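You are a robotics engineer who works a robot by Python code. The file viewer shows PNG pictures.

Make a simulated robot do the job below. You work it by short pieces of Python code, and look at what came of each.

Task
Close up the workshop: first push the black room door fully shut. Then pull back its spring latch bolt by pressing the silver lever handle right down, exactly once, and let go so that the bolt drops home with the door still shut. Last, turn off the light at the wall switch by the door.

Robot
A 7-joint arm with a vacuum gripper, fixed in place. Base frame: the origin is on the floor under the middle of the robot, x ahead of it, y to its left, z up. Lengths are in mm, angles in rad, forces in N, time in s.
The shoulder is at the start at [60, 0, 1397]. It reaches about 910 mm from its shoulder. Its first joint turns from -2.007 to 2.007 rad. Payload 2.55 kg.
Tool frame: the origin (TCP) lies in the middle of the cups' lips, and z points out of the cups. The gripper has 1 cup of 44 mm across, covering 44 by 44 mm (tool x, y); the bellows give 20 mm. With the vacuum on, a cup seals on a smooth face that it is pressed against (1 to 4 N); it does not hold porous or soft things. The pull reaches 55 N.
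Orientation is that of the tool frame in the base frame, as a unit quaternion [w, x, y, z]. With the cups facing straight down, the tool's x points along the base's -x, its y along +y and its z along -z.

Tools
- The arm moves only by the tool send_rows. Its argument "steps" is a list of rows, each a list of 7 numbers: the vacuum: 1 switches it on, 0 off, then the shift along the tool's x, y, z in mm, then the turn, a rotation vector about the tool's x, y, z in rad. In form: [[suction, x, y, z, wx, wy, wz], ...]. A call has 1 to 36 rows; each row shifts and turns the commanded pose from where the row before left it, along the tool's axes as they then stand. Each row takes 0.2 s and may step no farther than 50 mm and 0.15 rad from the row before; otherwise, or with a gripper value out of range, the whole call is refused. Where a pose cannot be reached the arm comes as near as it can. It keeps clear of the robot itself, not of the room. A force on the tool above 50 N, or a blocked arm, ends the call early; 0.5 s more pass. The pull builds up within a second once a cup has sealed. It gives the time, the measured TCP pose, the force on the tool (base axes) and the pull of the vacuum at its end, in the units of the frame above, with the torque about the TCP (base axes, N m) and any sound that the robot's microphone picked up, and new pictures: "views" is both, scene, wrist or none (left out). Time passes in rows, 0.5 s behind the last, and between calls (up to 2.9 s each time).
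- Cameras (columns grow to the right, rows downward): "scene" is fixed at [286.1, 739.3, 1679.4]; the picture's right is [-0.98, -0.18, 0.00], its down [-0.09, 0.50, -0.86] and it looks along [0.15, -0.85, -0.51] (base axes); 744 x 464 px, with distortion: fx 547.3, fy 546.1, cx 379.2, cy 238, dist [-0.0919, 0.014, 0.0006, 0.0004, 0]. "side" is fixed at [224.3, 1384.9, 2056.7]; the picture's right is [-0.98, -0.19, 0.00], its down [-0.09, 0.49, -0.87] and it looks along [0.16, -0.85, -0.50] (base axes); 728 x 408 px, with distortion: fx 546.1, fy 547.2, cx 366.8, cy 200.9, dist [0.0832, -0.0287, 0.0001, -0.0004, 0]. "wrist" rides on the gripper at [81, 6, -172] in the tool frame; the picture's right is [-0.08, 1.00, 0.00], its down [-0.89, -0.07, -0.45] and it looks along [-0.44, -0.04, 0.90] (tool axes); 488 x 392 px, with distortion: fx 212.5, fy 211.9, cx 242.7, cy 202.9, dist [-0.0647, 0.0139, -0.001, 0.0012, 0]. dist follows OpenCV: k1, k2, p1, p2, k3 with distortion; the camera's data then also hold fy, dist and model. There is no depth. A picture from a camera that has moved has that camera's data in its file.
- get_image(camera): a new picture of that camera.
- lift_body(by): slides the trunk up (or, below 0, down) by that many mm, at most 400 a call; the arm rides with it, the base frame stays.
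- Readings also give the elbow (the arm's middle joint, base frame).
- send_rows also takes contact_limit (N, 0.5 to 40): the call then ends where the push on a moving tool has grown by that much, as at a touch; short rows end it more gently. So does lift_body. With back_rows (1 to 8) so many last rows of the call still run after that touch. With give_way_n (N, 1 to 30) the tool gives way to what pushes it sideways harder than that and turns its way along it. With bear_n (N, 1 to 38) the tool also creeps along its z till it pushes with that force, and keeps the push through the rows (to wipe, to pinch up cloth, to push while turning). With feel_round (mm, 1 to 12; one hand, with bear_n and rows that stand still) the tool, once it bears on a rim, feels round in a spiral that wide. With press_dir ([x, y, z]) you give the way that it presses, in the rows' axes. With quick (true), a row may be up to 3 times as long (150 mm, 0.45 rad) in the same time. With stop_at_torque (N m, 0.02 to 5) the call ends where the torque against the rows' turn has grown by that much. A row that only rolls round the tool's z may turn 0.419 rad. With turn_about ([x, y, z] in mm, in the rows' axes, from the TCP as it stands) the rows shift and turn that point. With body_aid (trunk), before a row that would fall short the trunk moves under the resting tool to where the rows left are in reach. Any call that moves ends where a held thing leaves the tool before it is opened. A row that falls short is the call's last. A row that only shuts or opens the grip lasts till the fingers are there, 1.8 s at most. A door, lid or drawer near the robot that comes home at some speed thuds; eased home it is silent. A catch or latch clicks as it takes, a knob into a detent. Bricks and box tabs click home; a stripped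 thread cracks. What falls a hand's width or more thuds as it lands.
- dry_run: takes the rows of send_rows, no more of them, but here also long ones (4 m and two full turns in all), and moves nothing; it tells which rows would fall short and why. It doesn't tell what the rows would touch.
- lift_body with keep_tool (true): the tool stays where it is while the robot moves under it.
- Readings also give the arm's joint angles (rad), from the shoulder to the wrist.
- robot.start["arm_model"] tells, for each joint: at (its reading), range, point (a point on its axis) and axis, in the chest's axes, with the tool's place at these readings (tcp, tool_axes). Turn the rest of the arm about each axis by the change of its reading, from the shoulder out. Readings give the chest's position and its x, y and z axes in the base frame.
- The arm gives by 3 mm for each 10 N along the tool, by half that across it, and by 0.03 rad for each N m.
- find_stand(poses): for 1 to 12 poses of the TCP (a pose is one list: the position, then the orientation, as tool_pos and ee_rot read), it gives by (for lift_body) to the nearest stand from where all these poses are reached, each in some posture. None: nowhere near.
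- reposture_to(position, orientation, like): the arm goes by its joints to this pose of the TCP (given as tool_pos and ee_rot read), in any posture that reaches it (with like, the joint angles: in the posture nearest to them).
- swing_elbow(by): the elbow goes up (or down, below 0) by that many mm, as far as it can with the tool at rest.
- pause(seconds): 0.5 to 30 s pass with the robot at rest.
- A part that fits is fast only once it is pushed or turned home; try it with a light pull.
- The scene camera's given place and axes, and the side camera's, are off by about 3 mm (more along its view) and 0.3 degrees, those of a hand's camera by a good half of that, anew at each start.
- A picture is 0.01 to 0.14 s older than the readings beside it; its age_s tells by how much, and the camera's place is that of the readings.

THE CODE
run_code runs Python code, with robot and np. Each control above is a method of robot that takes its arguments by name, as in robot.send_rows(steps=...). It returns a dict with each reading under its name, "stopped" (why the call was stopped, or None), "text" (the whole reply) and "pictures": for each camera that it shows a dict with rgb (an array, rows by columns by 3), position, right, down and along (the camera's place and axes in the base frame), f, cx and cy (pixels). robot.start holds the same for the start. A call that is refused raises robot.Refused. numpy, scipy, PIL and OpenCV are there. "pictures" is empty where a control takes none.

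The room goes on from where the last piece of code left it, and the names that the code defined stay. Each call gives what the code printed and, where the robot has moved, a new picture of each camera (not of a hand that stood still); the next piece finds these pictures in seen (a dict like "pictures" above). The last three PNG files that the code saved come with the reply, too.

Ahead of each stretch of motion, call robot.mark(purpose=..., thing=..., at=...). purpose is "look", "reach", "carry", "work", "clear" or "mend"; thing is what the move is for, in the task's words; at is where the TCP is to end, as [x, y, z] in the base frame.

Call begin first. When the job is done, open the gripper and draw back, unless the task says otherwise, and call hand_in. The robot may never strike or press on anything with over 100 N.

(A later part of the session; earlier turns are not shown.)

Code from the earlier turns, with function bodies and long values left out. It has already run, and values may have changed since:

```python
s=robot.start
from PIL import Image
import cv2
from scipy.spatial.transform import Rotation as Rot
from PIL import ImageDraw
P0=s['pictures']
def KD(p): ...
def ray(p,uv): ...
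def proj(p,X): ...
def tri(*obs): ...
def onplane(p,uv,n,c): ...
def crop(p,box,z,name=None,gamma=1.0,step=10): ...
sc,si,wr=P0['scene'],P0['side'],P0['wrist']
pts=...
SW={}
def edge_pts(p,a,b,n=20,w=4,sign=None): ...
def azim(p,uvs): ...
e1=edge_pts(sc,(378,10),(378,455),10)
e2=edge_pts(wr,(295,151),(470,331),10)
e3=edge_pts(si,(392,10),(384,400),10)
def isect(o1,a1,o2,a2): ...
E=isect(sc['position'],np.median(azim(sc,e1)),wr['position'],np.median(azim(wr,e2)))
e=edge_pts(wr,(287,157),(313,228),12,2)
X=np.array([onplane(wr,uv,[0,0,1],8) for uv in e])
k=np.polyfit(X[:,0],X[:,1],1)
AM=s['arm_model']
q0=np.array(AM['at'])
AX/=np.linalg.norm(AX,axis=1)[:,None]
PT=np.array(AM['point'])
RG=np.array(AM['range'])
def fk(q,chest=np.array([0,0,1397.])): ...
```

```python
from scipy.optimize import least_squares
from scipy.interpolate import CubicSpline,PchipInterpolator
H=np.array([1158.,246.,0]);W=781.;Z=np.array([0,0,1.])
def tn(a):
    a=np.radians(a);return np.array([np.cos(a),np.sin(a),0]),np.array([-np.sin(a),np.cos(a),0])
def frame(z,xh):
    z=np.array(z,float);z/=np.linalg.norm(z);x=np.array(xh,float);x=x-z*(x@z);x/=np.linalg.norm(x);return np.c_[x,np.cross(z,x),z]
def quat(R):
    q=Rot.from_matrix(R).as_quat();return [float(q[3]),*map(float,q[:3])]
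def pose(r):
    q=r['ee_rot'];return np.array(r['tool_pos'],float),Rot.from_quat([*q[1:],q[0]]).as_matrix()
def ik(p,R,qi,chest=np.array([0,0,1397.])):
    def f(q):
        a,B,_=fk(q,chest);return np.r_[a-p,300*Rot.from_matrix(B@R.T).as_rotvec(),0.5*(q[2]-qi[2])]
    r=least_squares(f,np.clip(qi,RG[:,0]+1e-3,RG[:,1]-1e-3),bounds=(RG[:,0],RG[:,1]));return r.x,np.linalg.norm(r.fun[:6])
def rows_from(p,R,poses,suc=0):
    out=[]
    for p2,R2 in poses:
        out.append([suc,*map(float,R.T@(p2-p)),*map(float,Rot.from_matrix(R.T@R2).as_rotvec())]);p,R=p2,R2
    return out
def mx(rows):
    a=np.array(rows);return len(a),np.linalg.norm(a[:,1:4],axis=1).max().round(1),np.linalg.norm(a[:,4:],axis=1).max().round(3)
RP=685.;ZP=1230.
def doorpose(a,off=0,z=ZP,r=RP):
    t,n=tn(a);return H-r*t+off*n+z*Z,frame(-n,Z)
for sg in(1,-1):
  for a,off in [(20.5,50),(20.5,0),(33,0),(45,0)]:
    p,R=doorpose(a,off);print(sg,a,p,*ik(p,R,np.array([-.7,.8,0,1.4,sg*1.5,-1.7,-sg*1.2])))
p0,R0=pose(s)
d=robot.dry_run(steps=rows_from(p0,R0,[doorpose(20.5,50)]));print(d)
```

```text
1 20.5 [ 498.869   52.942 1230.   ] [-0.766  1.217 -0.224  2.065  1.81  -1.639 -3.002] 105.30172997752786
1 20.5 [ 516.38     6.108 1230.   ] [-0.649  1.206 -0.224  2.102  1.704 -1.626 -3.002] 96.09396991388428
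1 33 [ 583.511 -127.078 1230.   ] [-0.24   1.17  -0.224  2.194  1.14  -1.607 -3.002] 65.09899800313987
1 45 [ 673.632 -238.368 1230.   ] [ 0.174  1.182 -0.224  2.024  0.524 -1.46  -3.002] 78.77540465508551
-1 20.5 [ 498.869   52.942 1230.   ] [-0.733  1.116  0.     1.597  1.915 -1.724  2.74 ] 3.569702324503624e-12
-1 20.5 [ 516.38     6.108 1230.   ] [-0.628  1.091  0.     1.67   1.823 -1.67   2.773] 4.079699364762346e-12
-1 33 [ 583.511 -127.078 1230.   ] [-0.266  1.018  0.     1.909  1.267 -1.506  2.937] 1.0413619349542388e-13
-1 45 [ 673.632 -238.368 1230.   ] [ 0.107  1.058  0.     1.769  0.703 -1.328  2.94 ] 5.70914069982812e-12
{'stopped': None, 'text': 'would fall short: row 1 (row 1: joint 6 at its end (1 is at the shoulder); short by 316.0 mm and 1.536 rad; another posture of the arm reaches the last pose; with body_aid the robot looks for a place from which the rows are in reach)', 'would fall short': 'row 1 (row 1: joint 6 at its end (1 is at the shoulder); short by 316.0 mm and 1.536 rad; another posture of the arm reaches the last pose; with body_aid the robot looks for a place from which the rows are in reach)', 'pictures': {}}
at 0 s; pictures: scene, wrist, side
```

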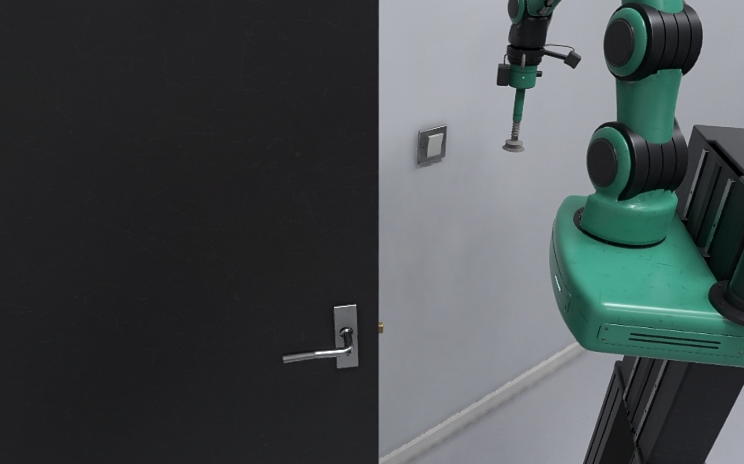

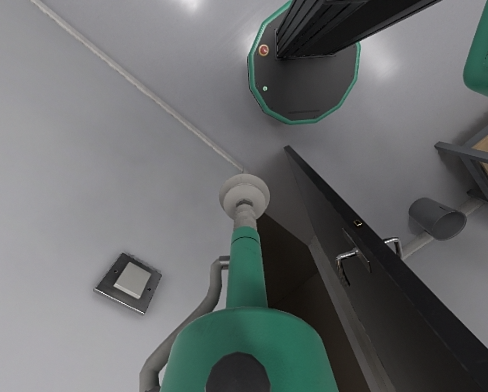

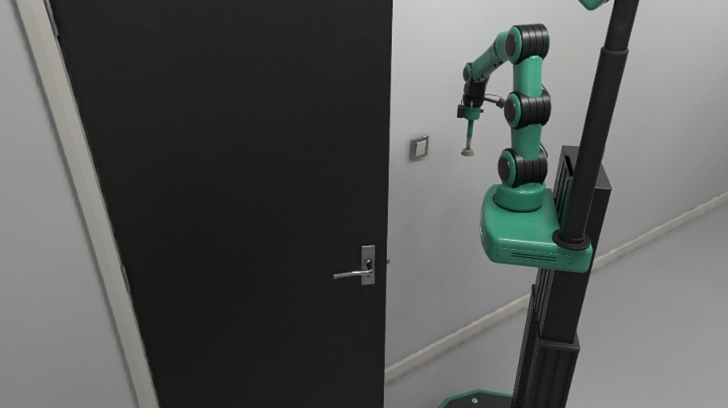

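```python
ZP=1145.
def doorpose(a,off=0,z=ZP,r=RP):
    t,n=tn(a);return H-r*t+off*n+z*Z,frame(-n,-t)
for a,off in [(20.5,55),(20.5,0),(33,0),(45,0)]:
    p,R=doorpose(a,off);print(a,p,*ik(p,R,np.array([-.7,.8,0,1.4,1.5,-1.7,-1.8])))
t45,n45=tn(45)
def levpose(al,rot,b=35,r=95,up=0,piv=None):
    piv=H-(W-62)*t45+55*n45+1008*Z if piv is None else piv
    al,rot,b=np.radians([al,rot,b])
    back=np.cos(b)*(Z*np.cos(rot)+t45*np.sin(rot))+np.sin(b)*n45
    return piv+r*(t45*np.cos(al)-Z*np.sin(al))+back*(8+up),frame(-back,-(t45*np.cos(rot)-Z*np.sin(rot)))
for al,rot in[(0,0),(20,20),(30,30),(40,40),(40,25),(50,35)]:
    p,R=levpose(al,rot)
    for cz in(1397,1250):print('lev',al,rot,cz,p,*ik(p,R,np.array([0,1,0,1,1.8,-.6,-1.8]),np.array([0,0,cz])))
qg,_=ik(*doorpose(20.5,55),np.array([-.7,.8,-0.03,1.4,1.5,-1.7,-1.8]))
def fkv(Q):
    N=len(Q);R=np.tile(np.eye(3),(N,1,1));t=np.zeros((N,3));js=[]
    for i in range(7):
        js.append(R@PT[i]+t)
        Ri=Rot.from_rotvec(AX[i]*(Q[:,i]-q0[i])[:,None]).as_matrix()
        t=t+np.einsum('nij,nj->ni',R,PT[i]-Ri@PT[i]);R=R@Ri
    c=np.array([0,0,1397.]);return R@np.array(AM['tcp'])+t+c,R@np.array(AM['tool_axes']).T,np.stack(js,1)+c
def ddoor(X,a=20.5):
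    t,n=tn(a);u=(X-H)@t+W+12;v=(X-H)@n
    du=-u;dv=abs(v+20)-20
    return np.hypot(np.maximum(du,0),np.maximum(dv,0))+np.minimum(np.maximum(du,dv),0)
def dchest(X):
    d=np.abs(X-np.array([0,0,1180.]))-np.array([190,190,90.]);return np.linalg.norm(np.maximum(d,0),axis=-1)+np.minimum(d.max(-1),0)
from scipy.special import comb
def bez(C,u):
    m=len(C)-1;return np.array([comb(m,i)*u**i*(1-u)**(m-i) for i in range(m+1)]).T@C
def bodypts(Q):
    p,R,js=fkv(Q)
    return [(p,22),(p-60*R[:,:,2],12),(p-140*R[:,:,2],48),(p-200*R[:,:,2],42),(js[:,5],50),(p+R@np.array([90,6,-180.]),25),((js[:,5]+js[:,3])/2,45),(js[:,3],70)],p,R
uu=np.linspace(0,1,50)
def mkC(x):
    C=np.zeros((7,7));C[0]=q0;C[-1]=qg;C[1:-1,[0,1,3,4,5,6]]=x.reshape(5,6);C[1:-1,2]=-0.033;return C
def cost(x):
    Q=bez(mkC(x),uu);B,p,R=bodypts(Q)
    r=[np.diff(Q,axis=0).ravel()*100,np.diff(p,axis=0).ravel()*0.7,np.diff(p,2,axis=0).ravel()*3]
    for k,(X,rad) in enumerate(B):
        m=np.interp(uu,[0,.85,1],[55,55,32]) if k==0 else 55
        r+=[3*np.maximum(0,rad+m-ddoor(X)),3*np.maximum(0,rad+40-dchest(X))]
    r+=[1000*np.maximum(0,Q[:,3]-2.4),1000*np.maximum(0,0.1-Q[:,1]),1000*np.maximum(0,-1.85-Q[:,5])]
    r+=[300*Q[:,4]*np.exp(-(Q[:,5]/0.3)**2)]
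    return np.concatenate(r)
x0=np.array([[1.1,.15,2.3,0,.3,-1.2],[.9,.15,2.4,0,-.4,-1.2],[0,0,2.6,1.5,-1.2,-1.5],[-1,.4,2.3,1.8,-1.7,-1.8],[-1,1.2,1.7,1.9,-1.8,-1.8]]).ravel()
sol=least_squares(cost,x0);C=mkC(sol.x)
Q=bez(C,np.linspace(0,1,21));B,p,R=bodypts(Q)
for i in range(21):print(Q[i],p[i].round(),round(min(ddoor(X[i])-r for X,r in B)),round(min(dchest(X[i])-r for X,r in B)))
```

```text
20.5 [ 497.118   57.625 1145.   ] [-0.743  1.365  0.     1.402  1.932 -1.709 -1.92 ] 2.998112665419947e-13
20.5 [ 516.38     6.108 1145.   ] [-0.628  1.338  0.     1.488  1.829 -1.654 -1.875] 7.615538204407609e-12
33 [ 583.511 -127.078 1145.   ] [-0.266  1.277  0.     1.731  1.263 -1.53  -1.698] 8.596675366151659e-14
45 [ 673.632 -238.368 1145.   ] [ 0.107  1.31   0.     1.59   0.693 -1.383 -1.724] 9.532976785012555e-12
lev 0 0 1397 [ 674.63  -153.099 1014.553] [ 0.084  1.178 -0.     1.389  1.776 -0.388 -2.758] 6.498239333165342e-13
lev 0 0 1250 [ 674.63  -153.099 1014.553] [ 0.074  0.929 -0.224  1.711  2.001 -0.441 -3.002] 14.882581137140816
lev 20 20 1397 [ 672.164 -155.565  981.666] [-0.023  1.49  -0.224  1.263  1.921 -0.716 -3.002] 23.161824218084323
lev 20 20 1250 [ 672.164 -155.565  981.666] [-0.035  1.107 -0.224  1.581  1.912 -0.744 -3.002] 42.82223046307642
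lev 30 30 1397 [ 667.947 -159.782  966.175] [-0.06   1.574 -0.224  1.208  1.87  -0.838 -3.002] 45.400325424050706
lev 30 30 1250 [ 667.947 -159.782  966.175] [-0.072  1.195 -0.224  1.536  1.863 -0.871 -3.002] 59.43532066548491
lev 40 40 1397 [ 661.892 -165.837  951.955] [-0.086  1.647 -0.224  1.178  1.815 -0.944 -3.002] 68.82716417379315
lev 40 40 1250 [ 661.892 -165.837  951.955] [-0.099  1.279 -0.224  1.507  1.812 -0.986 -3.002] 77.18789891857608
lev 40 25 1397 [ 660.872 -166.857  952.874] [-0.025  1.581 -0.224  1.203  1.885 -0.767 -3.002] 29.114972945657808
lev 40 25 1250 [ 660.872 -166.857  952.874] [-0.035  1.187 -0.224  1.549  1.879 -0.793 -3.002] 43.064213501072736
lev 50 35 1397 [ 653.292 -174.437  940.594] [-0.053  1.651 -0.224  1.171  1.83  -0.881 -3.002] 51.04715306875881
lev 50 35 1250 [ 653.292 -174.437  940.594] [-0.064  1.265 -0.224  1.519  1.827 -0.915 -3.002] 59.70956649972722
[ 1.149  0.139 -0.033  2.086  0.     0.95  -1.149] [ 204. -321. 1277.] 257 110
[ 1.144  0.096 -0.033  2.244 -0.052  0.469 -1.191] [ 227. -382. 1267.] 261 146
[ 1.173  0.156 -0.033  2.306 -0.04   0.1   -1.235] [ 241. -434. 1264.] 257 154
[ 1.187  0.232 -0.033  2.324  0.066 -0.19  -1.279] [ 249. -476. 1271.] 253 163
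[ 1.154  0.279 -0.033  2.331  0.271 -0.425 -1.322] [ 251. -506. 1291.] 247 149
[ 1.063  0.282 -0.033  2.342  0.556 -0.625 -1.364] [ 251. -517. 1322.] 236 141
[ 0.911  0.245 -0.033  2.362  0.891 -0.802 -1.405] [ 254. -498. 1354.] 200 127
[ 0.706  0.186 -0.033  2.388  1.243 -0.964 -1.447] [ 260. -450. 1372.] 139 96
[ 0.465  0.127 -0.033  2.413  1.579 -1.114 -1.489] [ 269. -379. 1374.] 77 95
[ 0.204  0.088 -0.033  2.429  1.869 -1.252 -1.532] [ 276. -298. 1365.] 35 107
[-0.058  0.087 -0.033  2.427  2.095 -1.376 -1.576] [ 280. -220. 1356.] 39 106
[-0.302  0.132 -0.033  2.403  2.246 -1.483 -1.621] [ 283. -153. 1352.] 57 102
[-0.513  0.224 -0.033  2.356  2.322 -1.568 -1.667] [ 291.  -99. 1350.] 74 99
[-0.679  0.355 -0.033  2.284  2.335 -1.627 -1.711] [ 308.  -53. 1345.] 87 84
[-0.794  0.511 -0.033  2.194  2.303 -1.66  -1.752] [ 332.  -12. 1331.] 63 64
[-0.856  0.672 -0.032  2.09   2.246 -1.668 -1.79 ] [ 360.   22. 1305.] 55 44
[-0.87   0.822 -0.032  1.978  2.185 -1.655 -1.823] [ 389.   45. 1272.] 59 42
[-0.847  0.951 -0.032  1.861  2.136 -1.632 -1.851] [ 416.   55. 1236.] 59 64
[-0.804  1.063 -0.031  1.739  2.099 -1.615 -1.874] [ 442.   57. 1203.] 51 90
[-0.761  1.185 -0.031  1.599  2.049 -1.629 -1.896] [ 469.   55. 1175.] 40 116
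[-0.743  1.379 -0.03   1.42   1.932 -1.708 -1.918] [ 497.   58. 1145.] 33 118
at 0 s; pictures: none, as the robot has not moved
```

```python
from scipy.interpolate import BSpline
NC=9;kn=np.r_[[0]*3,np.linspace(0,1,NC-2),[1]*3]
def bsp(C,u): return BSpline(kn,C,3)(u)
def mkC(x):
    C=np.zeros((NC,7));C[0]=q0;C[-1]=qg;C[1:-1,[0,1,3,4,5,6]]=x.reshape(NC-2,6);C[1:-1,2]=-0.033;return C
def cost(x):
    Q=bsp(mkC(x),uu);B,p,R=bodypts(Q)
    r=[np.diff(Q,axis=0).ravel()*100,np.diff(Q,2,axis=0).ravel()*500,np.diff(p,axis=0).ravel()*1.2,np.diff(p,2,axis=0).ravel()*6,np.diff(R,axis=0).ravel()*100]
    for k,(X,rad) in enumerate(B):
        m=np.interp(uu,[0,.8,1],[45,45,32]) if k==0 else 40
        r+=[3*np.maximum(0,rad+m-ddoor(X)),3*np.maximum(0,rad+30-dchest(X))]
    r+=[1000*np.maximum(0,Q[:,3]-2.4),1000*np.maximum(0,0.1-Q[:,1]),1000*np.maximum(0,-1.85-Q[:,5]),3000*np.maximum(0,Q[:,5]-.95)]
    r+=[500*Q[:,4]*np.exp(-(Q[:,5]/0.25)**2)]
    return np.concatenate(r)
inits={'right':[[1.1,.3,2.3,0,.6,-1.2],[.9,.5,2.4,0,.1,-1.2],[.7,.5,2.4,0,-.4,-1.2],[0.2,.5,2.4,1.3,-.8,-1.5],[-.5,.5,2.4,1.9,-1.2,-1.5],[-1,.8,2.2,1.9,-1.5,-1.8],[-1,1.2,1.7,1.9,-1.7,-1.8]],
'left':[[1.0,.2,2.3,0,.7,-1.2],[.5,.3,2.35,0,.5,-1.2],[0,.5,2.35,0,.3,-1.2],[-.4,.7,2.3,0,.1,-1.2],[-.5,.8,2.2,0,-.3,-1.2],[-.6,.9,2.,1.5,-.7,-1.6],[-.7,1.2,1.7,1.9,-1.3,-1.8]]}
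SOL={}
for k,x0 in inits.items():
    sol=least_squares(cost,np.array(x0).ravel());C=mkC(sol.x);SOL[k]=C
    Q=bsp(C,np.linspace(0,1,21));B,p,R=bodypts(Q)
    print(k,sol.cost,np.linalg.norm(np.diff(p,axis=0),axis=1).sum(),sum(Rot.from_matrix(R[i].T@R[i+1]).magnitude() for i in range(20)))
    for i in range(21):print(Q[i],p[i].round(),round(min(ddoor(X[i])-r for X,r in B)),np.argmin([ddoor(X[i])-r for X,r in B]),round(min(dchest(X[i])-r for X,r in B)))
```

```text
right 15167.998256469768 732.7231079365705 2.128226308921922
[ 1.149  0.139 -0.033  2.086  0.     0.95  -1.149] [ 204. -321. 1277.] 257 7 110
[ 1.093  0.172 -0.033  2.181  0.01   0.737 -1.175] [ 229. -322. 1241.] 249 7 115
[ 1.033  0.225 -0.033  2.265  0.01   0.511 -1.2  ] [ 253. -322. 1206.] 238 7 95
[ 0.977  0.299 -0.033  2.331  0.002  0.285 -1.228] [ 277. -320. 1173.] 222 4 79
[ 0.929  0.394 -0.033  2.373 -0.006  0.07  -1.266] [ 298. -319. 1142.] 206 4 74
[ 0.883  0.502 -0.033  2.394  0.006 -0.123 -1.318] [ 318. -314. 1113.] 191 4 63
[ 0.822  0.605 -0.033  2.401  0.07  -0.285 -1.385] [ 337. -306. 1087.] 173 4 47
[ 0.732  0.69  -0.033  2.401  0.218 -0.408 -1.47 ] [ 351. -293. 1067.] 148 7 41
[ 0.606  0.748 -0.033  2.401  0.455 -0.491 -1.571] [ 358. -276. 1054.] 115 4 40
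[ 0.451  0.785 -0.033  2.402  0.745 -0.547 -1.676] [ 358. -252. 1047.] 81 4 29
[ 0.277  0.805 -0.033  2.404  1.049 -0.591 -1.774] [ 352. -220. 1047.] 52 4 34
[ 0.091  0.816 -0.033  2.407  1.332 -0.634 -1.855] [ 343. -184. 1051.] 36 4 35
[-0.097  0.825 -0.033  2.4    1.585 -0.687 -1.917] [ 335. -147. 1060.] 39 2 33
[-0.282  0.842 -0.033  2.37   1.803 -0.757 -1.957] [ 330. -112. 1070.] 39 2 30
[-0.453  0.874 -0.033  2.306  1.984 -0.853 -1.976] [ 333.  -77. 1080.] 57 2 29
[-0.601  0.924 -0.033  2.207  2.118 -0.973 -1.977] [ 341.  -41. 1089.] 53 0 30
[-0.713  0.992 -0.033  2.081  2.196 -1.114 -1.966] [ 355.   -8. 1098.] 43 0 33
[-0.778  1.076 -0.033  1.936  2.206 -1.268 -1.949] [ 377.   18. 1108.] 40 0 45
[-0.795  1.173 -0.033  1.777  2.151 -1.428 -1.932] [ 411.   35. 1120.] 42 0 67
[-0.778  1.277 -0.032  1.605  2.052 -1.58  -1.921] [ 453.   48. 1132.] 39 0 98
[-0.743  1.379 -0.03   1.42   1.932 -1.708 -1.918] [ 497.   58. 1145.] 33 0 118
left 15982.80326937646 725.5378903412724 3.073372451494688
[ 1.149  0.139 -0.033  2.086  0.     0.95  -1.149] [ 204. -321. 1277.] 257 7 110
[ 1.059  0.195 -0.033  2.148 -0.017  0.895 -1.189] [ 219. -291. 1241.] 244 6 83
[ 0.961  0.263 -0.033  2.2   -0.035  0.831 -1.229] [ 234. -260. 1206.] 221 6 61
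[ 0.857  0.34  -0.033  2.246 -0.044  0.749 -1.266] [ 248. -229. 1171.] 188 4 48
[ 0.751  0.424 -0.033  2.29  -0.036  0.644 -1.298] [ 261. -196. 1136.] 152 4 46
[ 0.642  0.509 -0.033  2.331 -0.015  0.52  -1.318] [ 273. -162. 1102.] 117 4 34
[ 0.526  0.593 -0.033  2.366  0.004  0.386 -1.319] [ 283. -129. 1071.] 85 4 29
[ 0.397  0.669 -0.033  2.391  0.009  0.254 -1.291] [ 294.  -97. 1045.] 60 4 40
[ 0.258  0.735 -0.033  2.404 -0.002  0.128 -1.238] [ 307.  -65. 1024.] 42 4 54
[ 0.123  0.79  -0.033  2.408 -0.009  0.004 -1.18 ] [ 324.  -33. 1007.] 34 4 65
[ 0.004  0.835 -0.033  2.409  0.009 -0.122 -1.139] [343.  -2. 995.] 36 7 74
[-0.09   0.868 -0.033  2.406  0.069 -0.256 -1.133] [366.  23. 989.] 41 7 81
[-0.173  0.894 -0.033  2.401  0.183 -0.392 -1.159] [393.  39. 990.] 47 2 79
[-0.266  0.918 -0.033  2.388  0.357 -0.527 -1.209] [419.  48. 995.] 51 0 74
[-0.387  0.944 -0.033  2.366  0.597 -0.655 -1.278] [ 441.   54. 1006.] 49 0 66
[-0.527  0.978 -0.033  2.324  0.883 -0.783 -1.361] [ 455.   57. 1022.] 47 0 57
[-0.657  1.027 -0.033  2.245  1.177 -0.923 -1.456] [ 466.   59. 1043.] 45 0 50
[-0.749  1.097 -0.033  2.114  1.441 -1.088 -1.562] [ 476.   59. 1068.] 42 0 57
[-0.79   1.188 -0.033  1.926  1.653 -1.281 -1.676] [ 486.   59. 1094.] 38 0 82
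[-0.785  1.286 -0.032  1.691  1.816 -1.492 -1.796] [ 492.   59. 1119.] 36 0 99
[-0.743  1.379 -0.03   1.42   1.932 -1.708 -1.918] [ 497.   58. 1145.] 33 0 118
at 0 s; pictures: none, as the robot has not moved
```

```python
def resample(p,R,dl=40,da=0.12,extra=None,ease=True):
    c=np.maximum(np.linalg.norm(np.diff(p,axis=0),axis=1)/dl,np.array([Rot.from_matrix(R[i].T@R[i+1]).magnitude() for i in range(len(p)-1)])/da)
    if extra is not None:c=np.maximum(c,extra)
    S=np.r_[0,np.cumsum(c)]
    n=int(np.ceil(S[-1]+(2 if ease else 0)));v=np.ones(n)
    if ease: v[:2]=[.4,.75];v[-3:]=[.85,.6,.3]
    g=np.cumsum(v)/v.sum()*S[-1]
    idx=[int(np.argmin(abs(S-x))) for x in g];idx[-1]=len(p)-1
    return [(p[i],R[i]) for i in idx]
Q=bsp(SOL['right'],np.linspace(0,1,1500));p,R,_=fkv(Q)
path1=resample(p,R,40,0.125,extra=abs(np.diff(Q,axis=0)).max(1)/0.2)
rows1=rows_from(p0,R0,path1);print(mx(rows1))
print(robot.dry_run(steps=rows1)['text'])
print(robot.dry_run(steps=rows_from(p0,R0,path1+[doorpose(a) for a in(20.5,28,36,46)]))['text'])
im=Image.fromarray(si['rgb']).resize((1456,816));d=ImageDraw.Draw(im)
for pp,_ in path1+[doorpose(a) for a in(20.5,28,36,45)]:
    u=proj(si,pp)[0]*2+.5;d.ellipse([*(u-3),*(u+3)],fill='red')
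im.save('a.png')
im=Image.fromarray(wr['rgb']).resize((976,784));d=ImageDraw.Draw(im)
for pp,_ in path1+[doorpose(a) for a in(20.5,28,36,45)]:
    u=proj(wr,pp)[0]*2+.5;d.ellipse([*(u-3),*(u+3)],fill='red')
im.save('b.png')
```

```text
(25, np.float64(39.7), np.float64(0.125))
every row is in reach
every row is in reach
at 0 s; pictures: scene, wrist, side, a.png, b.png
```

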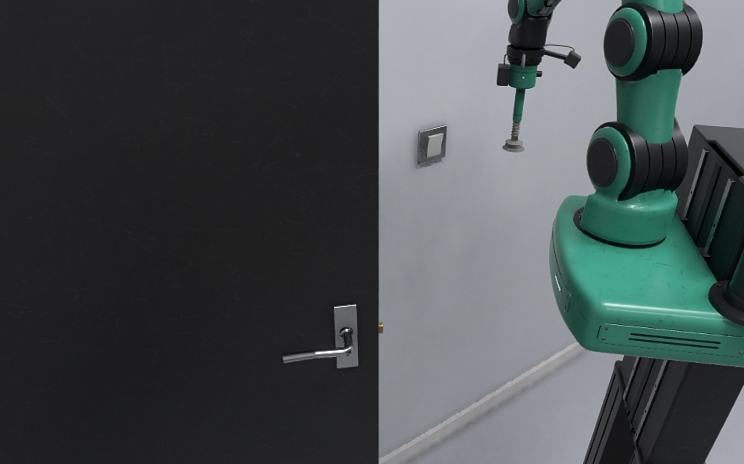

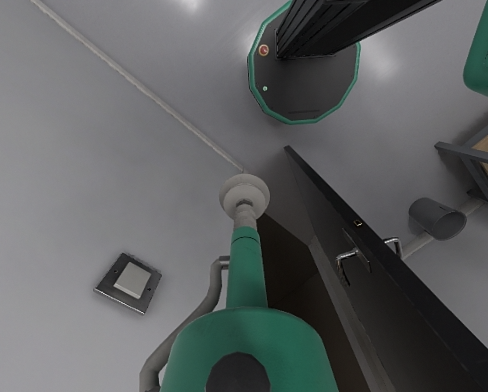

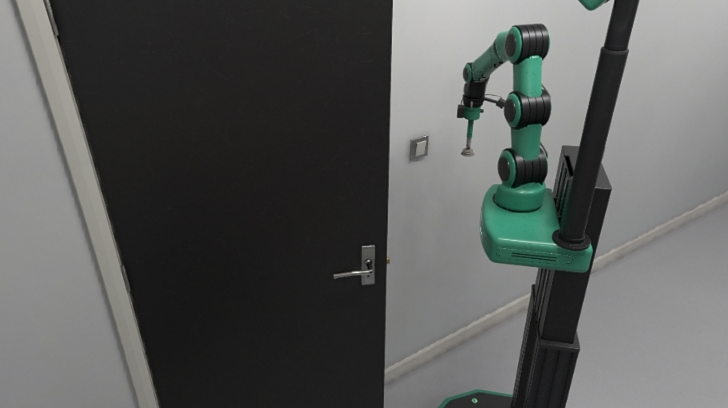

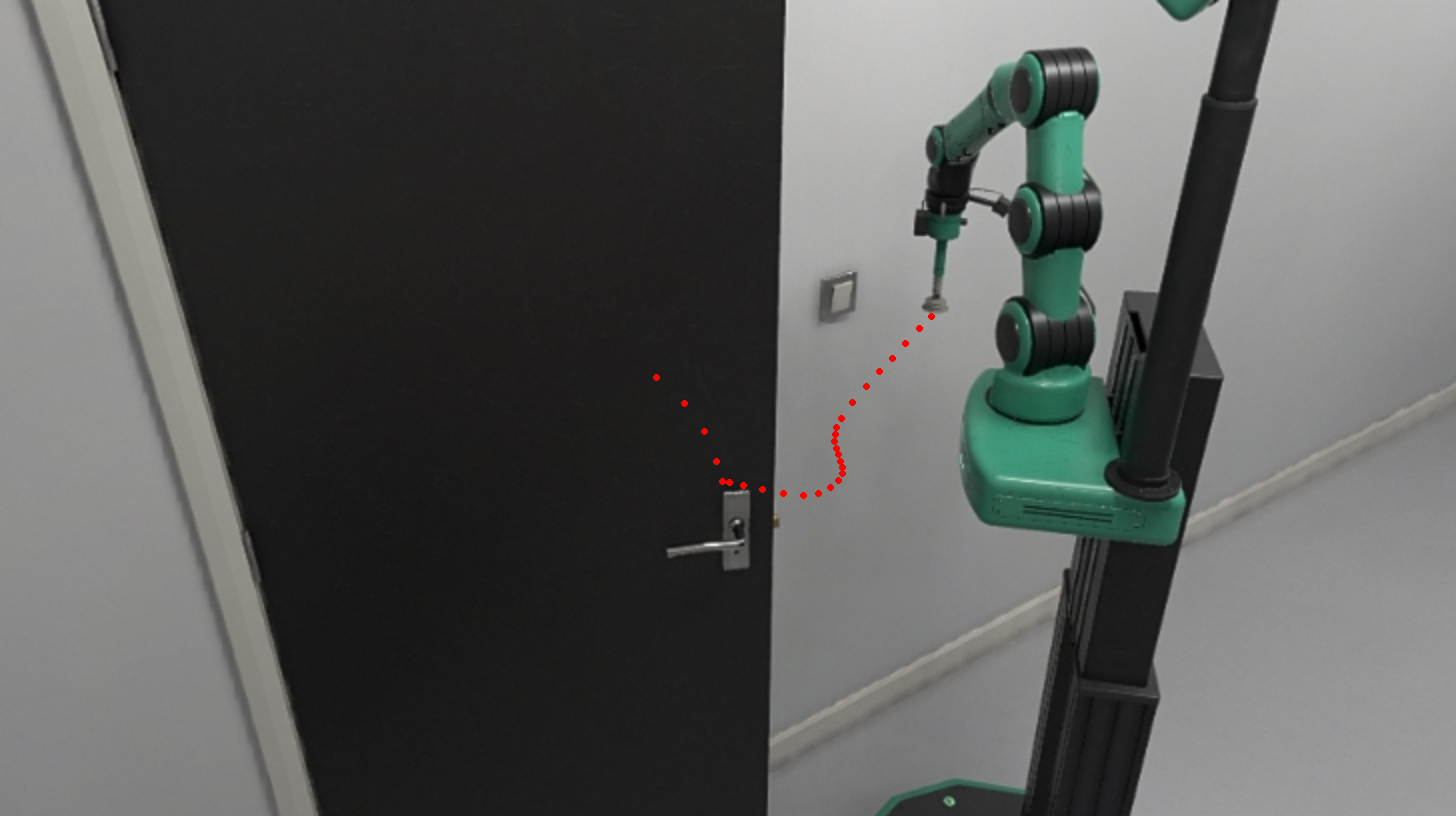

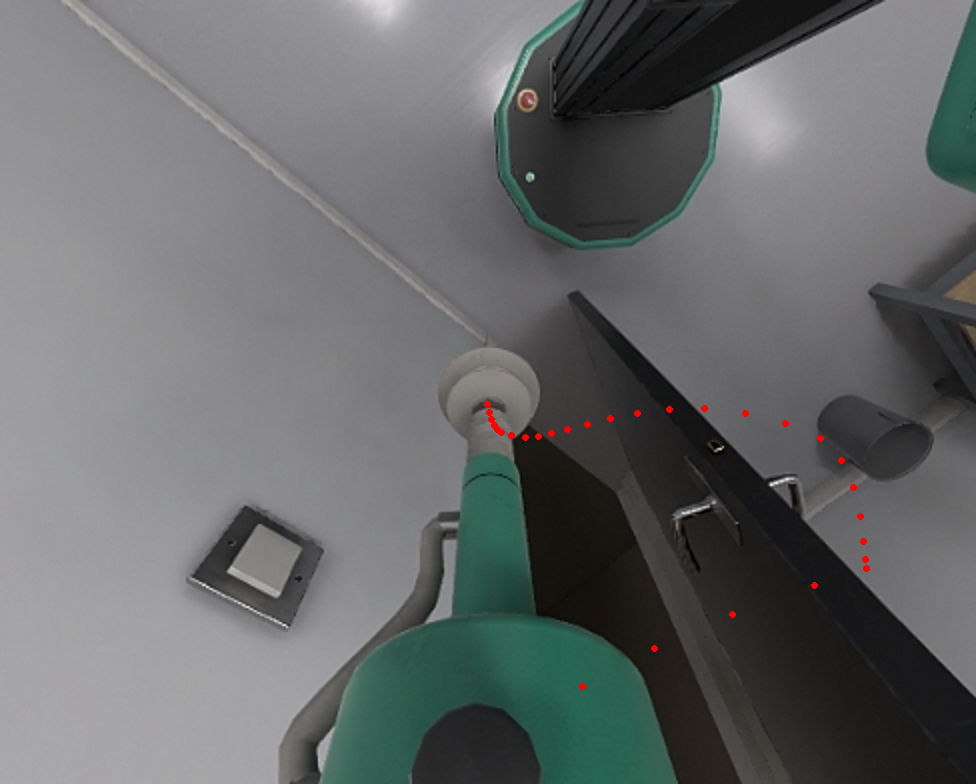

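```python
robot.mark(purpose='reach',thing='black room door',at=[float(x) for x in path1[-1][0].round()])
r=robot.send_rows(steps=rows1);print(r['text']);cmd=path1[-1]
```

```text
t: 6.2
tool_pos: [497.7, 56.5, 1142.9]
ee_rot: [-0.125, 0.128, -0.695, 0.697]
contact_force: [-0.2, 0.4, 0.4]
ft_torque: [0.0, -0.02, 0.03]
pull: 0.2
joint angles: [-0.74, 1.344, 0.033, 1.398, 1.929, -1.703, -1.915]
elbow: [293.0, 209.7, 1427.2]
joints allow a turn about the tool's z of: [4.887, -1.047]
trunk travel left (down, up): [-949.0, 41.0]
chest position: [1.6, 3.2, 1397.3]
chest axes: [[1.0, 0.0, -0.0009], [0.0, 1.0, -0.0025], [0.0009, 0.0025, 1.0]]
at 6 s; pictures: scene, wrist, side
```

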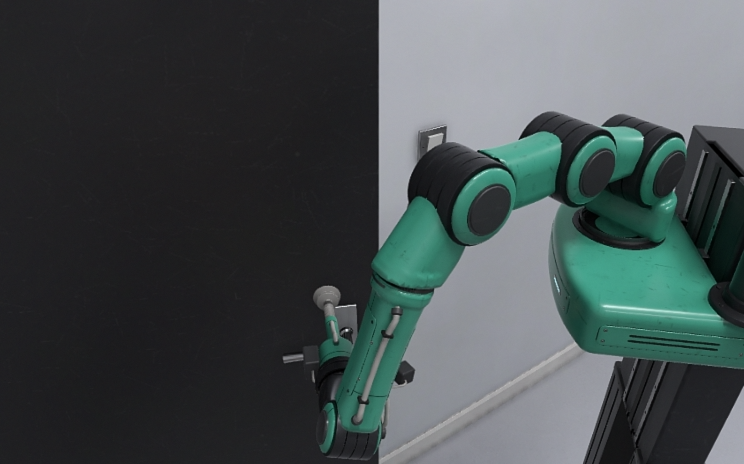

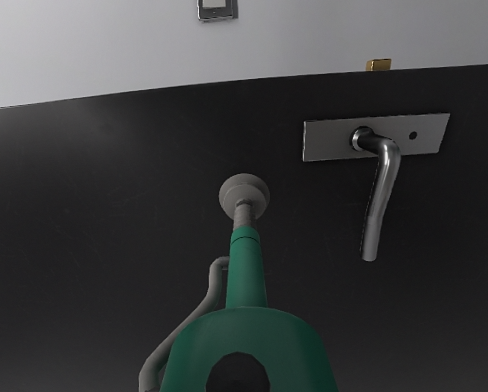

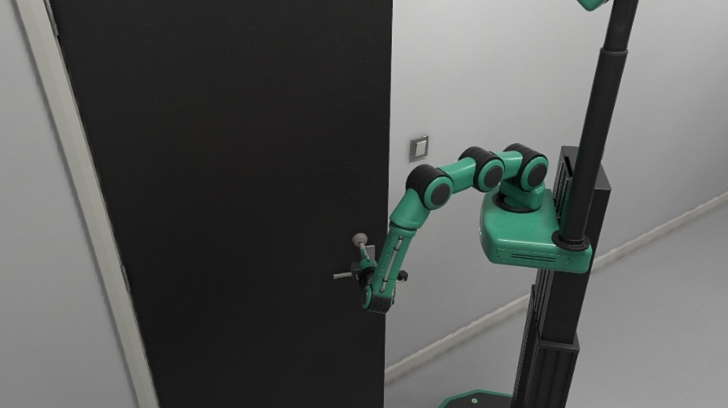

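```python
P1=dict(seen);w1=P1['wrist']
crop(w1,(290,45,470,275),5,'a.png',0.7,10);print({a:b for a,b in w1.items() if a!='rgb'})
```

```text
{'position': array([ 360.2,  191.3, 1136.7]), 'right': array([ 0.072,  0.024, -0.997]), 'down': array([0.68 , 0.73 , 0.066]), 'along': array([ 0.73 , -0.683,  0.036]), 'f': 212.5, 'cx': 242.7, 'cy': 202.9, 'fy': 211.9, 'dist': array([-0.065,  0.014, -0.001,  0.001,  0.   ]), 'model': 'radial', 'age_s': 0.034}
at 6 s; pictures: a.png
```

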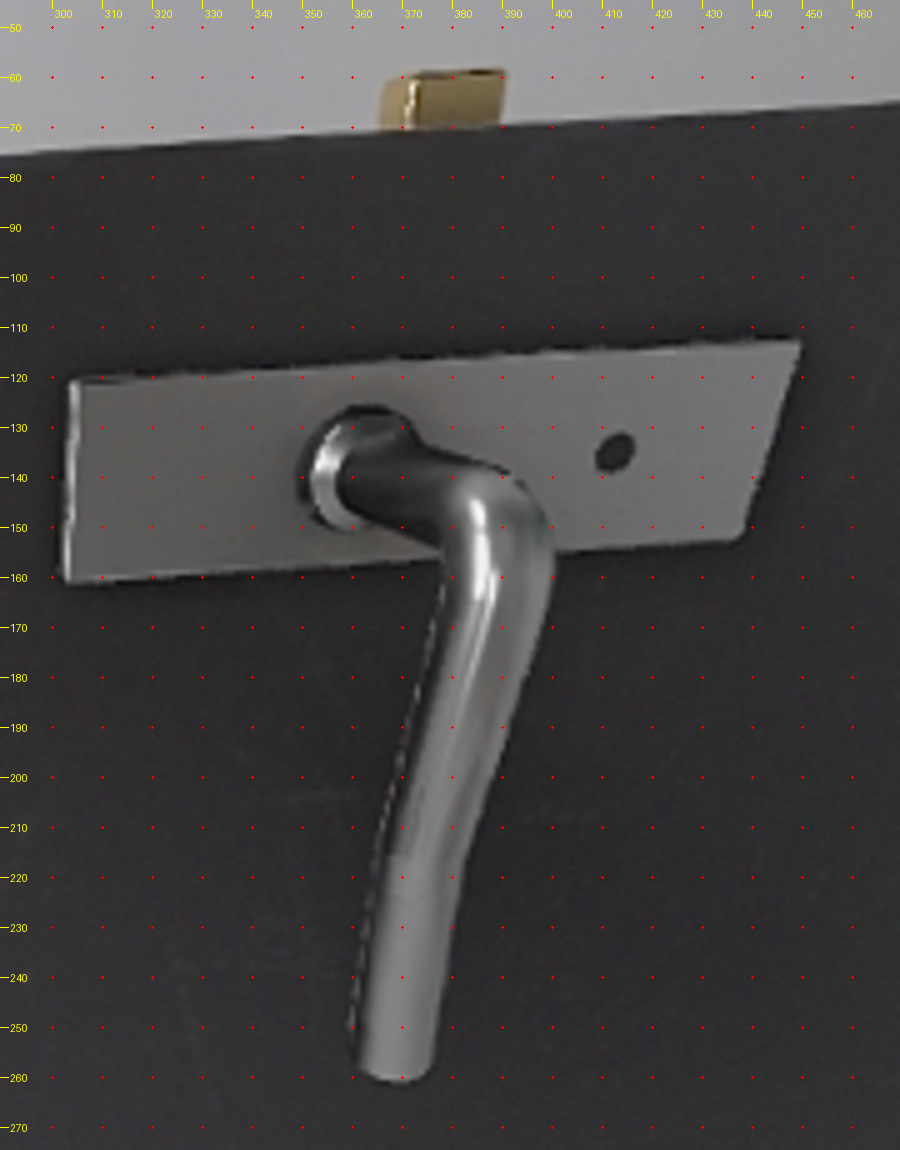

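```python
t,n=tn(20.5)
def dl(X,a=20.5):
    t,n=tn(a);return np.array([(X-H)@t,(X-H)@n,X[2]]).round(1)
for k,o in {'TL':[(sc,(333.4,307.3)),(si,(361.3,246.3)),(w1,(303.5,161.2))],'TR':[(sc,(355.7,305)),(si,(374.3,245.5)),(w1,(305,120.5))],
 'BL':[(sc,(336.4,368.2)),(si,(361.2,285)),(w1,(438,152.3))],'BR':[(sc,(358.2,365.5)),(si,(374.2,283.6)),(w1,(450,112.5))],
 'tip':[(sc,(282.7,358.3)),(si,(333,275.5)),(w1,(367.3,257.5))],
 'kink':[(sc,(314.5,353.8)),(si,(351.3,272.3)),(w1,(373,216))],
 'elbow':[(sc,(347,351)),(si,(369.2,271.5)),(wr,(396.5,239)),(w1,(388,150))],
 'rose':[(sc,(345.7,332)),(si,(367.7,262)),(w1,(361.7,138))],
 'bolt':[(sc,(382.7,329)),(si,(389,260.5)),(w1,(381.5,58.7)),(wr,(358.5,221.5))]}.items():
    X,e=tri(*o);print(k,X,dl(X),e)
e4=edge_pts(w1,(200,83),(340,73),8);print(azim(w1,e4));print(isect(w1['position'],np.median(azim(w1,e4)),wr['position'],43.4))
```

```text
TL [ 508.046  -10.121 1074.319] [-698.5  -12.3 1074.3] [array([-2. ,  0.4]), array([0.5, 0.5]), array([-1.7, -2.3])]
TR [ 469.661  -28.414 1071.767] [-740.8  -16.  1071.8] [array([-1.1,  0. ]), array([0.5, 0.1]), array([-0.2, -0.7])]
BL [507.407  -8.263 922.36 ] [-698.4  -10.3  922.4] [array([-1.3,  2.2]), array([0.9, 0.5]), array([-6.3, -1. ])]
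BR [466.885 -22.226 923.52 ] [-741.3   -9.2  923.5] [array([-1.1,  2.2]), array([0.8, 0.5]), array([-6.8, -0.4])]
tip [ 578.422   78.514 1016.216] [-601.5   46.1 1016.2] [array([-1.8,  2.3]), array([0.8, 0.6]), array([-5.3, -2.9])]
kink [ 524.638   62.74  1023.291] [-657.4   50.2 1023.3] [array([-1.5,  1.6]), array([0.6, 0.9]), array([-5.7, -2.6])]
elbow [ 468.166   45.514 1023.493] [-716.4   53.8 1023.5] [array([-0. ,  1.7]), array([1.7, 0.4]), array([-1. ,  0.4]), array([-6.2,  4.8])]
rose [ 489.904  -21.995 1008.236] [-719.6  -17.1 1008.2] [array([-1.7,  1. ]), array([0.4, 0.3]), array([-2.3, -2.1])]
bolt [ 421.774  -49.005 1001.815] [-792.9  -18.5 1001.8] [array([-0.2,  1.6]), array([1.2, 0.9]), array([-6.1,  2.6]), array([-0.5,  0.7])]
[-73.751 -73.752 -73.78  -73.833 -73.764 -73.826 -73.763 -73.763]
[424.437 -29.283]
at 6 s; pictures: none, as the robot has not moved
```

```python
crop(P1['scene'],(305,280,350,320),16,'a.png',0.8,5);crop(P1['side'],(345,225,375,255),20,'b.png',0.8,5);crop(P0['side'],(452,138,482,168),20,'c.png',1,5)
print(proj(sc,r['tool_pos']),proj(si,r['tool_pos']))
```

```text
[[325.333 299.832]] [[360.69 240.69]]
at 6 s; pictures: a.png, b.png, c.png
```

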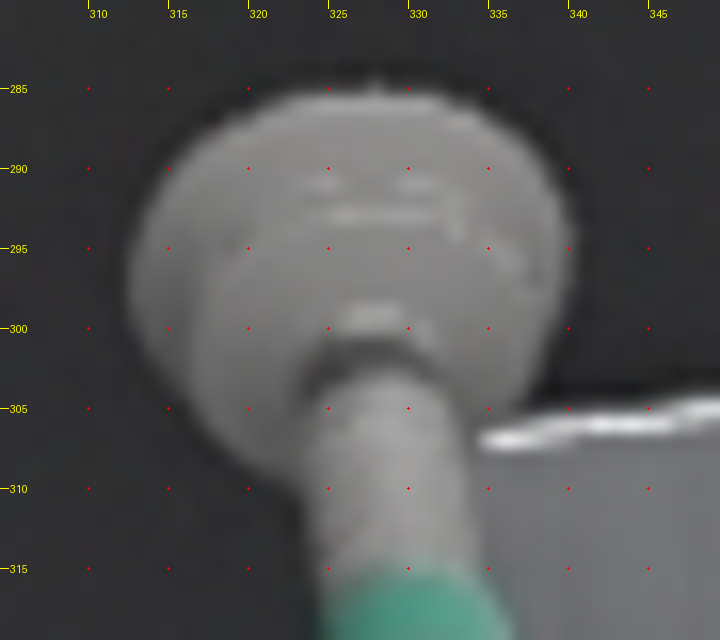

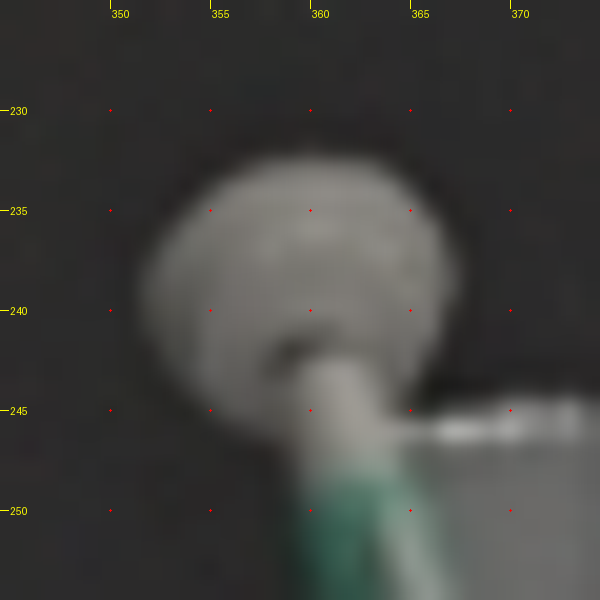

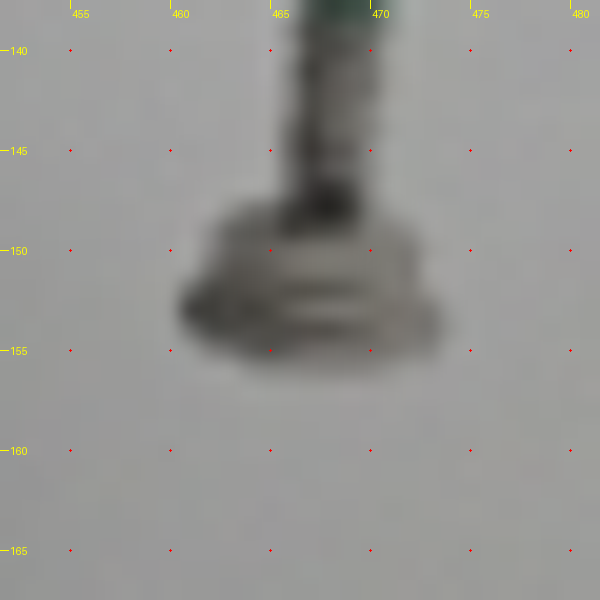

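```python
def corr(p,c):
    A=np.c_[p['right'],p['down'],p['along']];B=A@Rot.from_rotvec(c[3:]).as_matrix()
    q=dict(p);q['position']=p['position']+A@c[:3];q['right'],q['down'],q['along']=B.T;return q
CAM={'sc':(sc,0),'si':(si,1),'w0':(wr,2),'w1':(w1,2)}
OBS={'TL':{'sc':(333.4,307.3),'si':(361.3,246.3),'w1':(303.5,161.2)},'TR':{'sc':(355.7,305),'si':(374.3,245.5),'w1':(305,120.5)},
 'BL':{'sc':(336.4,368.2),'si':(361.2,285),'w1':(438,152.3)},'BR':{'sc':(358.2,365.5),'si':(374.2,283.6),'w1':(450,112.5)},
 'tip':{'sc':(282.7,358.3),'si':(333,275.5),'w1':(367.3,257.5)},'kink':{'sc':(314.5,353.8),'si':(351.3,272.3),'w1':(373,216)},
 'rose':{'sc':(345.7,332),'si':(367.7,262),'w1':(361.7,138)},'key':{'si':(367.6,275.5),'w1':(412.5,135)},
 'bolt':{'sc':(382.7,329),'si':(389,260.5),'w1':(381.5,58.7),'w0':(358.5,221.5)}}
nm={id(sc):'sc',id(si):'si',id(wr):'w0'}
for k,o in pts.items():OBS[k]={nm[id(a)]:b for a,b in o}
FIX=[(s['tool_pos'],{'sc':(513,147.6),'si':(467,153.4),'w0':(243.8,197.5)}),(r['tool_pos'],{'sc':(326.4,296.3),'si':(359.5,239)})]
def bundle():
    keys=list(OBS);X0=np.array([tri(*[(CAM[c][0],uv) for c,uv in OBS[k].items()])[0] for k in keys])
    sig=np.array([[3,3,5,.005,.005,.005]]*2+[[1.7,1.7,2.5,.003,.003,.003]])
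    def f(x):
        c=x[:18].reshape(3,6)*sig;X=x[18:].reshape(-1,3);cs={k:corr(p,c[i]) for k,(p,i) in CAM.items()}
        res=[x[:18]]
        for k,Xk in zip(keys,X):
            for cn,uv in OBS[k].items():res.append((proj(cs[cn],Xk)[0]-uv)/.5)
        for Xk,o in FIX:
            for cn,uv in o.items():res.append((proj(cs[cn],Xk)[0]-uv)/.7)
        D=dict(zip(keys,X))
        for a,b in[('TL','BL'),('TR','BR'),('pTL','pBL'),('pTR','pBR')]:res.append((D[a]-D[b])[:2]/.3)
        for a,b in[('TL','TR'),('BL','BR'),('rose','bolt')]:res.append([(D[a]-D[b])[2]/.5])
        for cn,e,sg in[('sc',e1,.03),('si',e3,.03),('w0',e2[1:],.15),('w1',e4,.08)]:
            a=azim(cs[cn],e);res.append((a-a.mean())/sg)
        return np.concatenate(res)
    so=least_squares(f,np.r_[np.zeros(18),X0.ravel()],loss='soft_l1')
    c=so.x[:18].reshape(3,6)*sig;return c,dict(zip(keys,so.x[18:].reshape(-1,3))),so
cc,XX,so=bundle();print(so.cost,so.x[:18].reshape(3,6))
cs={k:corr(p,cc[i]) for k,(p,i) in CAM.items()}
for k,X in XX.items():print(k,X.round(1),dl(X),[(c,(proj(cs[c],X)[0]-uv).round(1)) for c,uv in OBS[k].items()])
print(isect(cs['w1']['position'],np.mean(azim(cs['w1'],e4)),cs['w0']['position'],np.median(azim(cs['w0'],e2))),isect(cs['sc']['position'],np.mean(azim(cs['sc'],e1)),cs['w0']['position'],np.median(azim(cs['w0'],e2))))
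```

```text
30.027162803569965 [[-0.346 -0.421 -1.375 -1.436 -0.084 -0.361]
 [ 0.167  0.537 -0.77  -0.433  0.352  0.119]
 [-0.394  0.805  1.154  0.788  0.748  0.071]]
TL [ 503.6    2.  1076.6] [-698.4    0.6 1076.6] [('sc', array([-0.3, -0. ])), ('si', array([0. , 0.4])), ('w1', array([-0.1, -0.3]))]
TR [ 464.8  -12.9 1076.6] [-740.     0.3 1076.6] [('sc', array([ 0.5, -0.3])), ('si', array([ 0. , -0.1])), ('w1', array([0.1, 0.2]))]
BL [503.6   2.  926.3] [-698.5    0.6  926.3] [('sc', array([0.2, 0.3])), ('si', array([ 0.3, -0.3])), ('w1', array([-0.1,  0.2]))]
BR [464.7 -12.9 926.4] [-740.     0.3  926.4] [('sc', array([-0.3,  0.3])), ('si', array([-0.2, -0.3])), ('w1', array([ 0. , -0.1]))]
tip [ 576.4   83.4 1015. ] [-601.7   51.4 1015. ] [('sc', array([-0.1,  0.5])), ('si', array([0.1, 0.1])), ('w1', array([-0.2, -0.1]))]
kink [ 522.2   69.1 1023.3] [-657.5   57.  1023.3] [('sc', array([ 0., -0.])), ('si', array([-0. ,  0.3])), ('w1', array([-0.1, -0. ]))]
rose [495.5 -24.1 999.5] [-715.2  -21.   999.5] [('sc', array([-3.2, -0.6])), ('si', array([-2.2,  0.1])), ('w1', array([ 4.1, -0.5]))]
key [485.1  -6.9 959.6] [-718.9   -1.2  959.6] [('si', array([0. , 0.1])), ('w1', array([-0., -0.]))]
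bolt [421.2 -46.1 999.1] [-792.4  -15.5  999.1] [('sc', array([ 0.4, -0.2])), ('si', array([0.1, 0.3])), ('w1', array([-0.3,  0.2])), ('w0', array([ 0.5, -0.1]))]
screwL [ 404.4 -500.5 1191.7] [-967.3 -435.3 1191.7] [('sc', array([0.1, 0.2])), ('w0', array([-0. ,  0.1]))]
screwR [ 360.  -545.5 1191.4] [-1024.7  -461.9  1191.4] [('sc', array([-0., -0.])), ('w0', array([ 0., -0.]))]
rTL [ 390.6 -501.4 1217.2] [-980.5 -431.3 1217.2] [('sc', array([-0.1, -0.1])), ('si', array([ 0.1, -0.1])), ('w0', array([ 0. , -0.1]))]
rTR [ 359.4 -532.3 1216.6] [-1020.6  -449.3  1216.6] [('sc', array([-0.1,  0. ])), ('si', array([ 0. , -0.3])), ('w0', array([ 0. , -0.1]))]
rBL [ 394.3 -504.2 1164.6] [-978.1 -435.3 1164.6] [('sc', array([ 0., -0.])), ('si', array([-0.1,  0.1])), ('w0', array([-0.,  0.]))]
rBR [ 363.6 -535.9 1163.9] [-1017.9  -454.2  1163.9] [('sc', array([0.1, 0.3])), ('si', array([ 0.1, -0.1])), ('w0', array([-0. ,  0.2]))]
pTL [ 411.7 -494.  1233.3] [-958.2 -431.7 1233.3] [('sc', array([ 0.2, -0.1])), ('w0', array([0.2, 0. ]))]
pTR [ 353.5 -552.4 1232.8] [-1033.2  -466.1  1232.8] [('sc', array([0., 0.])), ('w0', array([-0., -0.]))]
pBL [ 411.7 -493.9 1150.7] [-958.2 -431.7 1150.7] [('sc', array([-0.2,  0.1])), ('w0', array([-0.3, -0. ]))]
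pBR [ 353.4 -552.4 1150.4] [-1033.2  -466.1  1150.4] [('sc', array([0.1, 0.1])), ('w0', array([0. , 0.1]))]
[426.307 -28.532] [427.312 -27.575]
at 6 s; pictures: none, as the robot has not moved
```

```python
def bundle():
    keys=list(OBS);X0=np.array([tri(*[(CAM[c][0],uv) for c,uv in OBS[k].items()])[0] for k in keys])
    sig=np.array([[3,3,5,.005,.005,.005]]*2+[[1.7,1.7,2.5,.003,.003,.003]])
    def f(x):
        c=x[:18].reshape(3,6)*sig;X=x[18:].reshape(-1,3);cs={k:corr(p,c[i]) for k,(p,i) in CAM.items()}
        res=[x[:18]]
        for k,Xk in zip(keys,X):
            for cn,uv in OBS[k].items():res.append((proj(cs[cn],Xk)[0]-uv)/.5)
        for Xk,o in FIX:
            for cn,uv in o.items():res.append((proj(cs[cn],Xk)[0]-uv)/.7)
        D=dict(zip(keys,X))
        for a,b in[('TL','BL'),('TR','BR'),('pTL','pBL'),('pTR','pBR')]:res.append((D[a]-D[b])[:2]/.3)
        for a,b in[('TL','TR'),('BL','BR')]:res.append([(D[a]-D[b])[2]/.5])
        for cn,e,sg in[('sc',e1,.03),('si',e3,.03),('w0',e2[1:],.15),('w1',e4,.08)]:
            a=azim(cs[cn],e);res.append((a-a.mean())/sg)
        return np.concatenate(res)
    so=least_squares(f,np.r_[np.zeros(18),X0.ravel()],loss='soft_l1')
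    c=so.x[:18].reshape(3,6)*sig;return c,dict(zip(keys,so.x[18:].reshape(-1,3))),so
cc,XX,so=bundle();print(so.cost,so.x[:18].reshape(3,6))
cs={k:corr(p,cc[i]) for k,(p,i) in CAM.items()}
for k,X in XX.items():print(k,X.round(1),dl(X),round(X@n45,1))
for p,a,b in [('w0',(40,1),(241,166)),('sc',(412,461),(583,353)),('si',(388,384),(528,309)),('si',(595,272),(725,205))]:
    p=cs[p];e=edge_pts(p,a,b,12,2);X=np.array([onplane(p,uv,[0,0,1],0) for uv in e])
    k=np.polyfit(X[:,0],X[:,1],1);ang=np.arctan(k[0]);print('wall',np.degrees(ang),(X@n45).round())
E=np.array([426.5,-28.2])
for a in (20,20.5,21,21.5):
    Hh=isect(E,a,cs['si']['position'],azim(cs['si'],[(122.5,265),(129,290),(56.5,35),(48,5)]).mean());print(a,Hh,np.linalg.norm(Hh-E),Hh@[-.7071,.7071])
e=edge_pts(wr,(287,157),(313,228),12,2);X=np.array([onplane(cs['w0'],uv,[0,0,1],8) for uv in e]);k=np.polyfit(X[:,0],X[:,1],1);print('door',np.degrees(np.arctan(k[0])))
```

```text
10.782721624712329 [[-0.333 -0.174 -1.232 -1.295 -0.078 -0.359]
 [ 0.223  0.579 -0.454 -0.391  0.361  0.12 ]
 [-0.423  1.07   1.307  1.033  0.323  0.2  ]]
TL [ 503.2    3.1 1077.4] [-698.4    1.8 1077.4] -353.6
TR [ 464.6  -11.6 1077.3] [-739.7    1.5 1077.3] -336.8
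BL [503.2   3.1 928.1] [-698.4    1.8  928.1] -353.6
BR [464.6 -11.7 928.1] [-739.7    1.5  928.1] -336.8
tip [ 575.9   83.8 1016. ] [-602.    51.9 1016. ] -348.0
kink [ 521.7   69.8 1024.4] [-657.7   57.8 1024.4] -319.5
rose [ 483.8   -3.8 1017.2] [-719.     2.2 1017.2] -344.8
key [484.5  -5.  961.7] [-718.8    0.8  961.7] -346.1
bolt [422.  -47.7 998.2] [-792.2  -17.4  998.2] -332.2
screwL [ 404.4 -500.9 1191.6] [-967.4 -435.7 1191.6] -640.2
screwR [ 360.  -545.9 1191.3] [-1024.8  -462.3  1191.3] -640.6
rTL [ 390.6 -501.8 1217.1] [-980.7 -431.7 1217.1] -631.0
rTR [ 359.4 -532.6 1216.6] [-1020.7  -449.6  1216.6] -630.8
rBL [ 394.3 -504.7 1164.6] [-978.3 -435.7 1164.6] -635.7
rBR [ 363.7 -536.4 1163.9] [-1018.   -454.7  1163.9] -636.4
pTL [ 411.7 -494.4 1233.2] [-958.3 -432.2 1233.2] -640.7
pTR [ 353.5 -552.8 1232.8] [-1033.3  -466.5  1232.8] -640.8
pBL [ 411.7 -494.4 1150.7] [-958.3 -432.2 1150.7] -640.7
pBR [ 353.5 -552.8 1150.4] [-1033.3  -466.5  1150.4] -640.8
wall 44.19898677864707 [-637. -637. -637. -638. -637. -637. -654. -637. -656. -637. -658. -656.]
wall 45.05031442202128 [-633. -640. -642. -632. -627. -634. -645. -632. -644. -646. -631. -633.]
wall 44.95247940247964 [-632. -631. -631. -628. -630. -630. -631. -630. -630. -627. -629. -633.]
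wall 44.48802780267209 [-633. -630. -631. -629. -630. -629. -628. -608. -627. -626. -625. -617.]
20 [1162.617  239.725] 783.3591669999336 -652.5770845774103
20.5 [1158.043  245.313] 781.0021053117712 -645.39155958452
21 [1153.496  250.868] 778.718309985329 -638.2486038184564
21.5 [1148.976  256.391] 776.5067937840852 -631.1467616565415
door 20.011757809516368
at 6 s; pictures: none, as the robot has not moved
```

```python
def arc(sv,a0=20.5):
    return doorpose(a0,-sv) if sv<0 else doorpose(a0+np.degrees(sv/RP))
st=[12,16,13,8,5,5,6,8,10,11]+[12]*13+[11,10,9,8,7,6,5]
sv=-55+np.cumsum(st);path2=[arc(x) for x in sv];print(sv[-1],20.5+np.degrees(sv[-1]/RP))
rows=rows_from(*cmd,path2);print(mx(rows))
robot.mark(purpose='work',thing='black room door',at=[float(x) for x in doorpose(45)[0].round()])
r=robot.send_rows(steps=rows);print(r['text']);cmd=path2[-1];print(cmd[0])
```

```text
251 41.49451190917323
(30, np.float64(16.0), np.float64(0.018))
t: 12.7
tool_pos: [645.6, -207.7, 1145.0]
ee_rot: [0.248, -0.251, 0.662, -0.662]
contact_force: [-0.2, -0.3, -0.2]
ft_torque: [-0.01, -0.02, -0.01]
pull: 0.0
joint angles: [0.01, 1.208, 0.155, 1.587, 0.85, -1.44, -1.717]
elbow: [365.8, -3.8, 1448.5]
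joints allow a turn about the tool's z of: [4.712, -1.222]
trunk travel left (down, up): [-949.0, 41.0]
chest position: [1.7, 0.6, 1396.3]
chest axes: [[1.0, 0.0, -0.0014], [0.0, 1.0, -0.0009], [0.0014, 0.0009, 1.0]]
[ 644.922 -207.846 1145.   ]
at 13 s; pictures: scene, wrist, side
```

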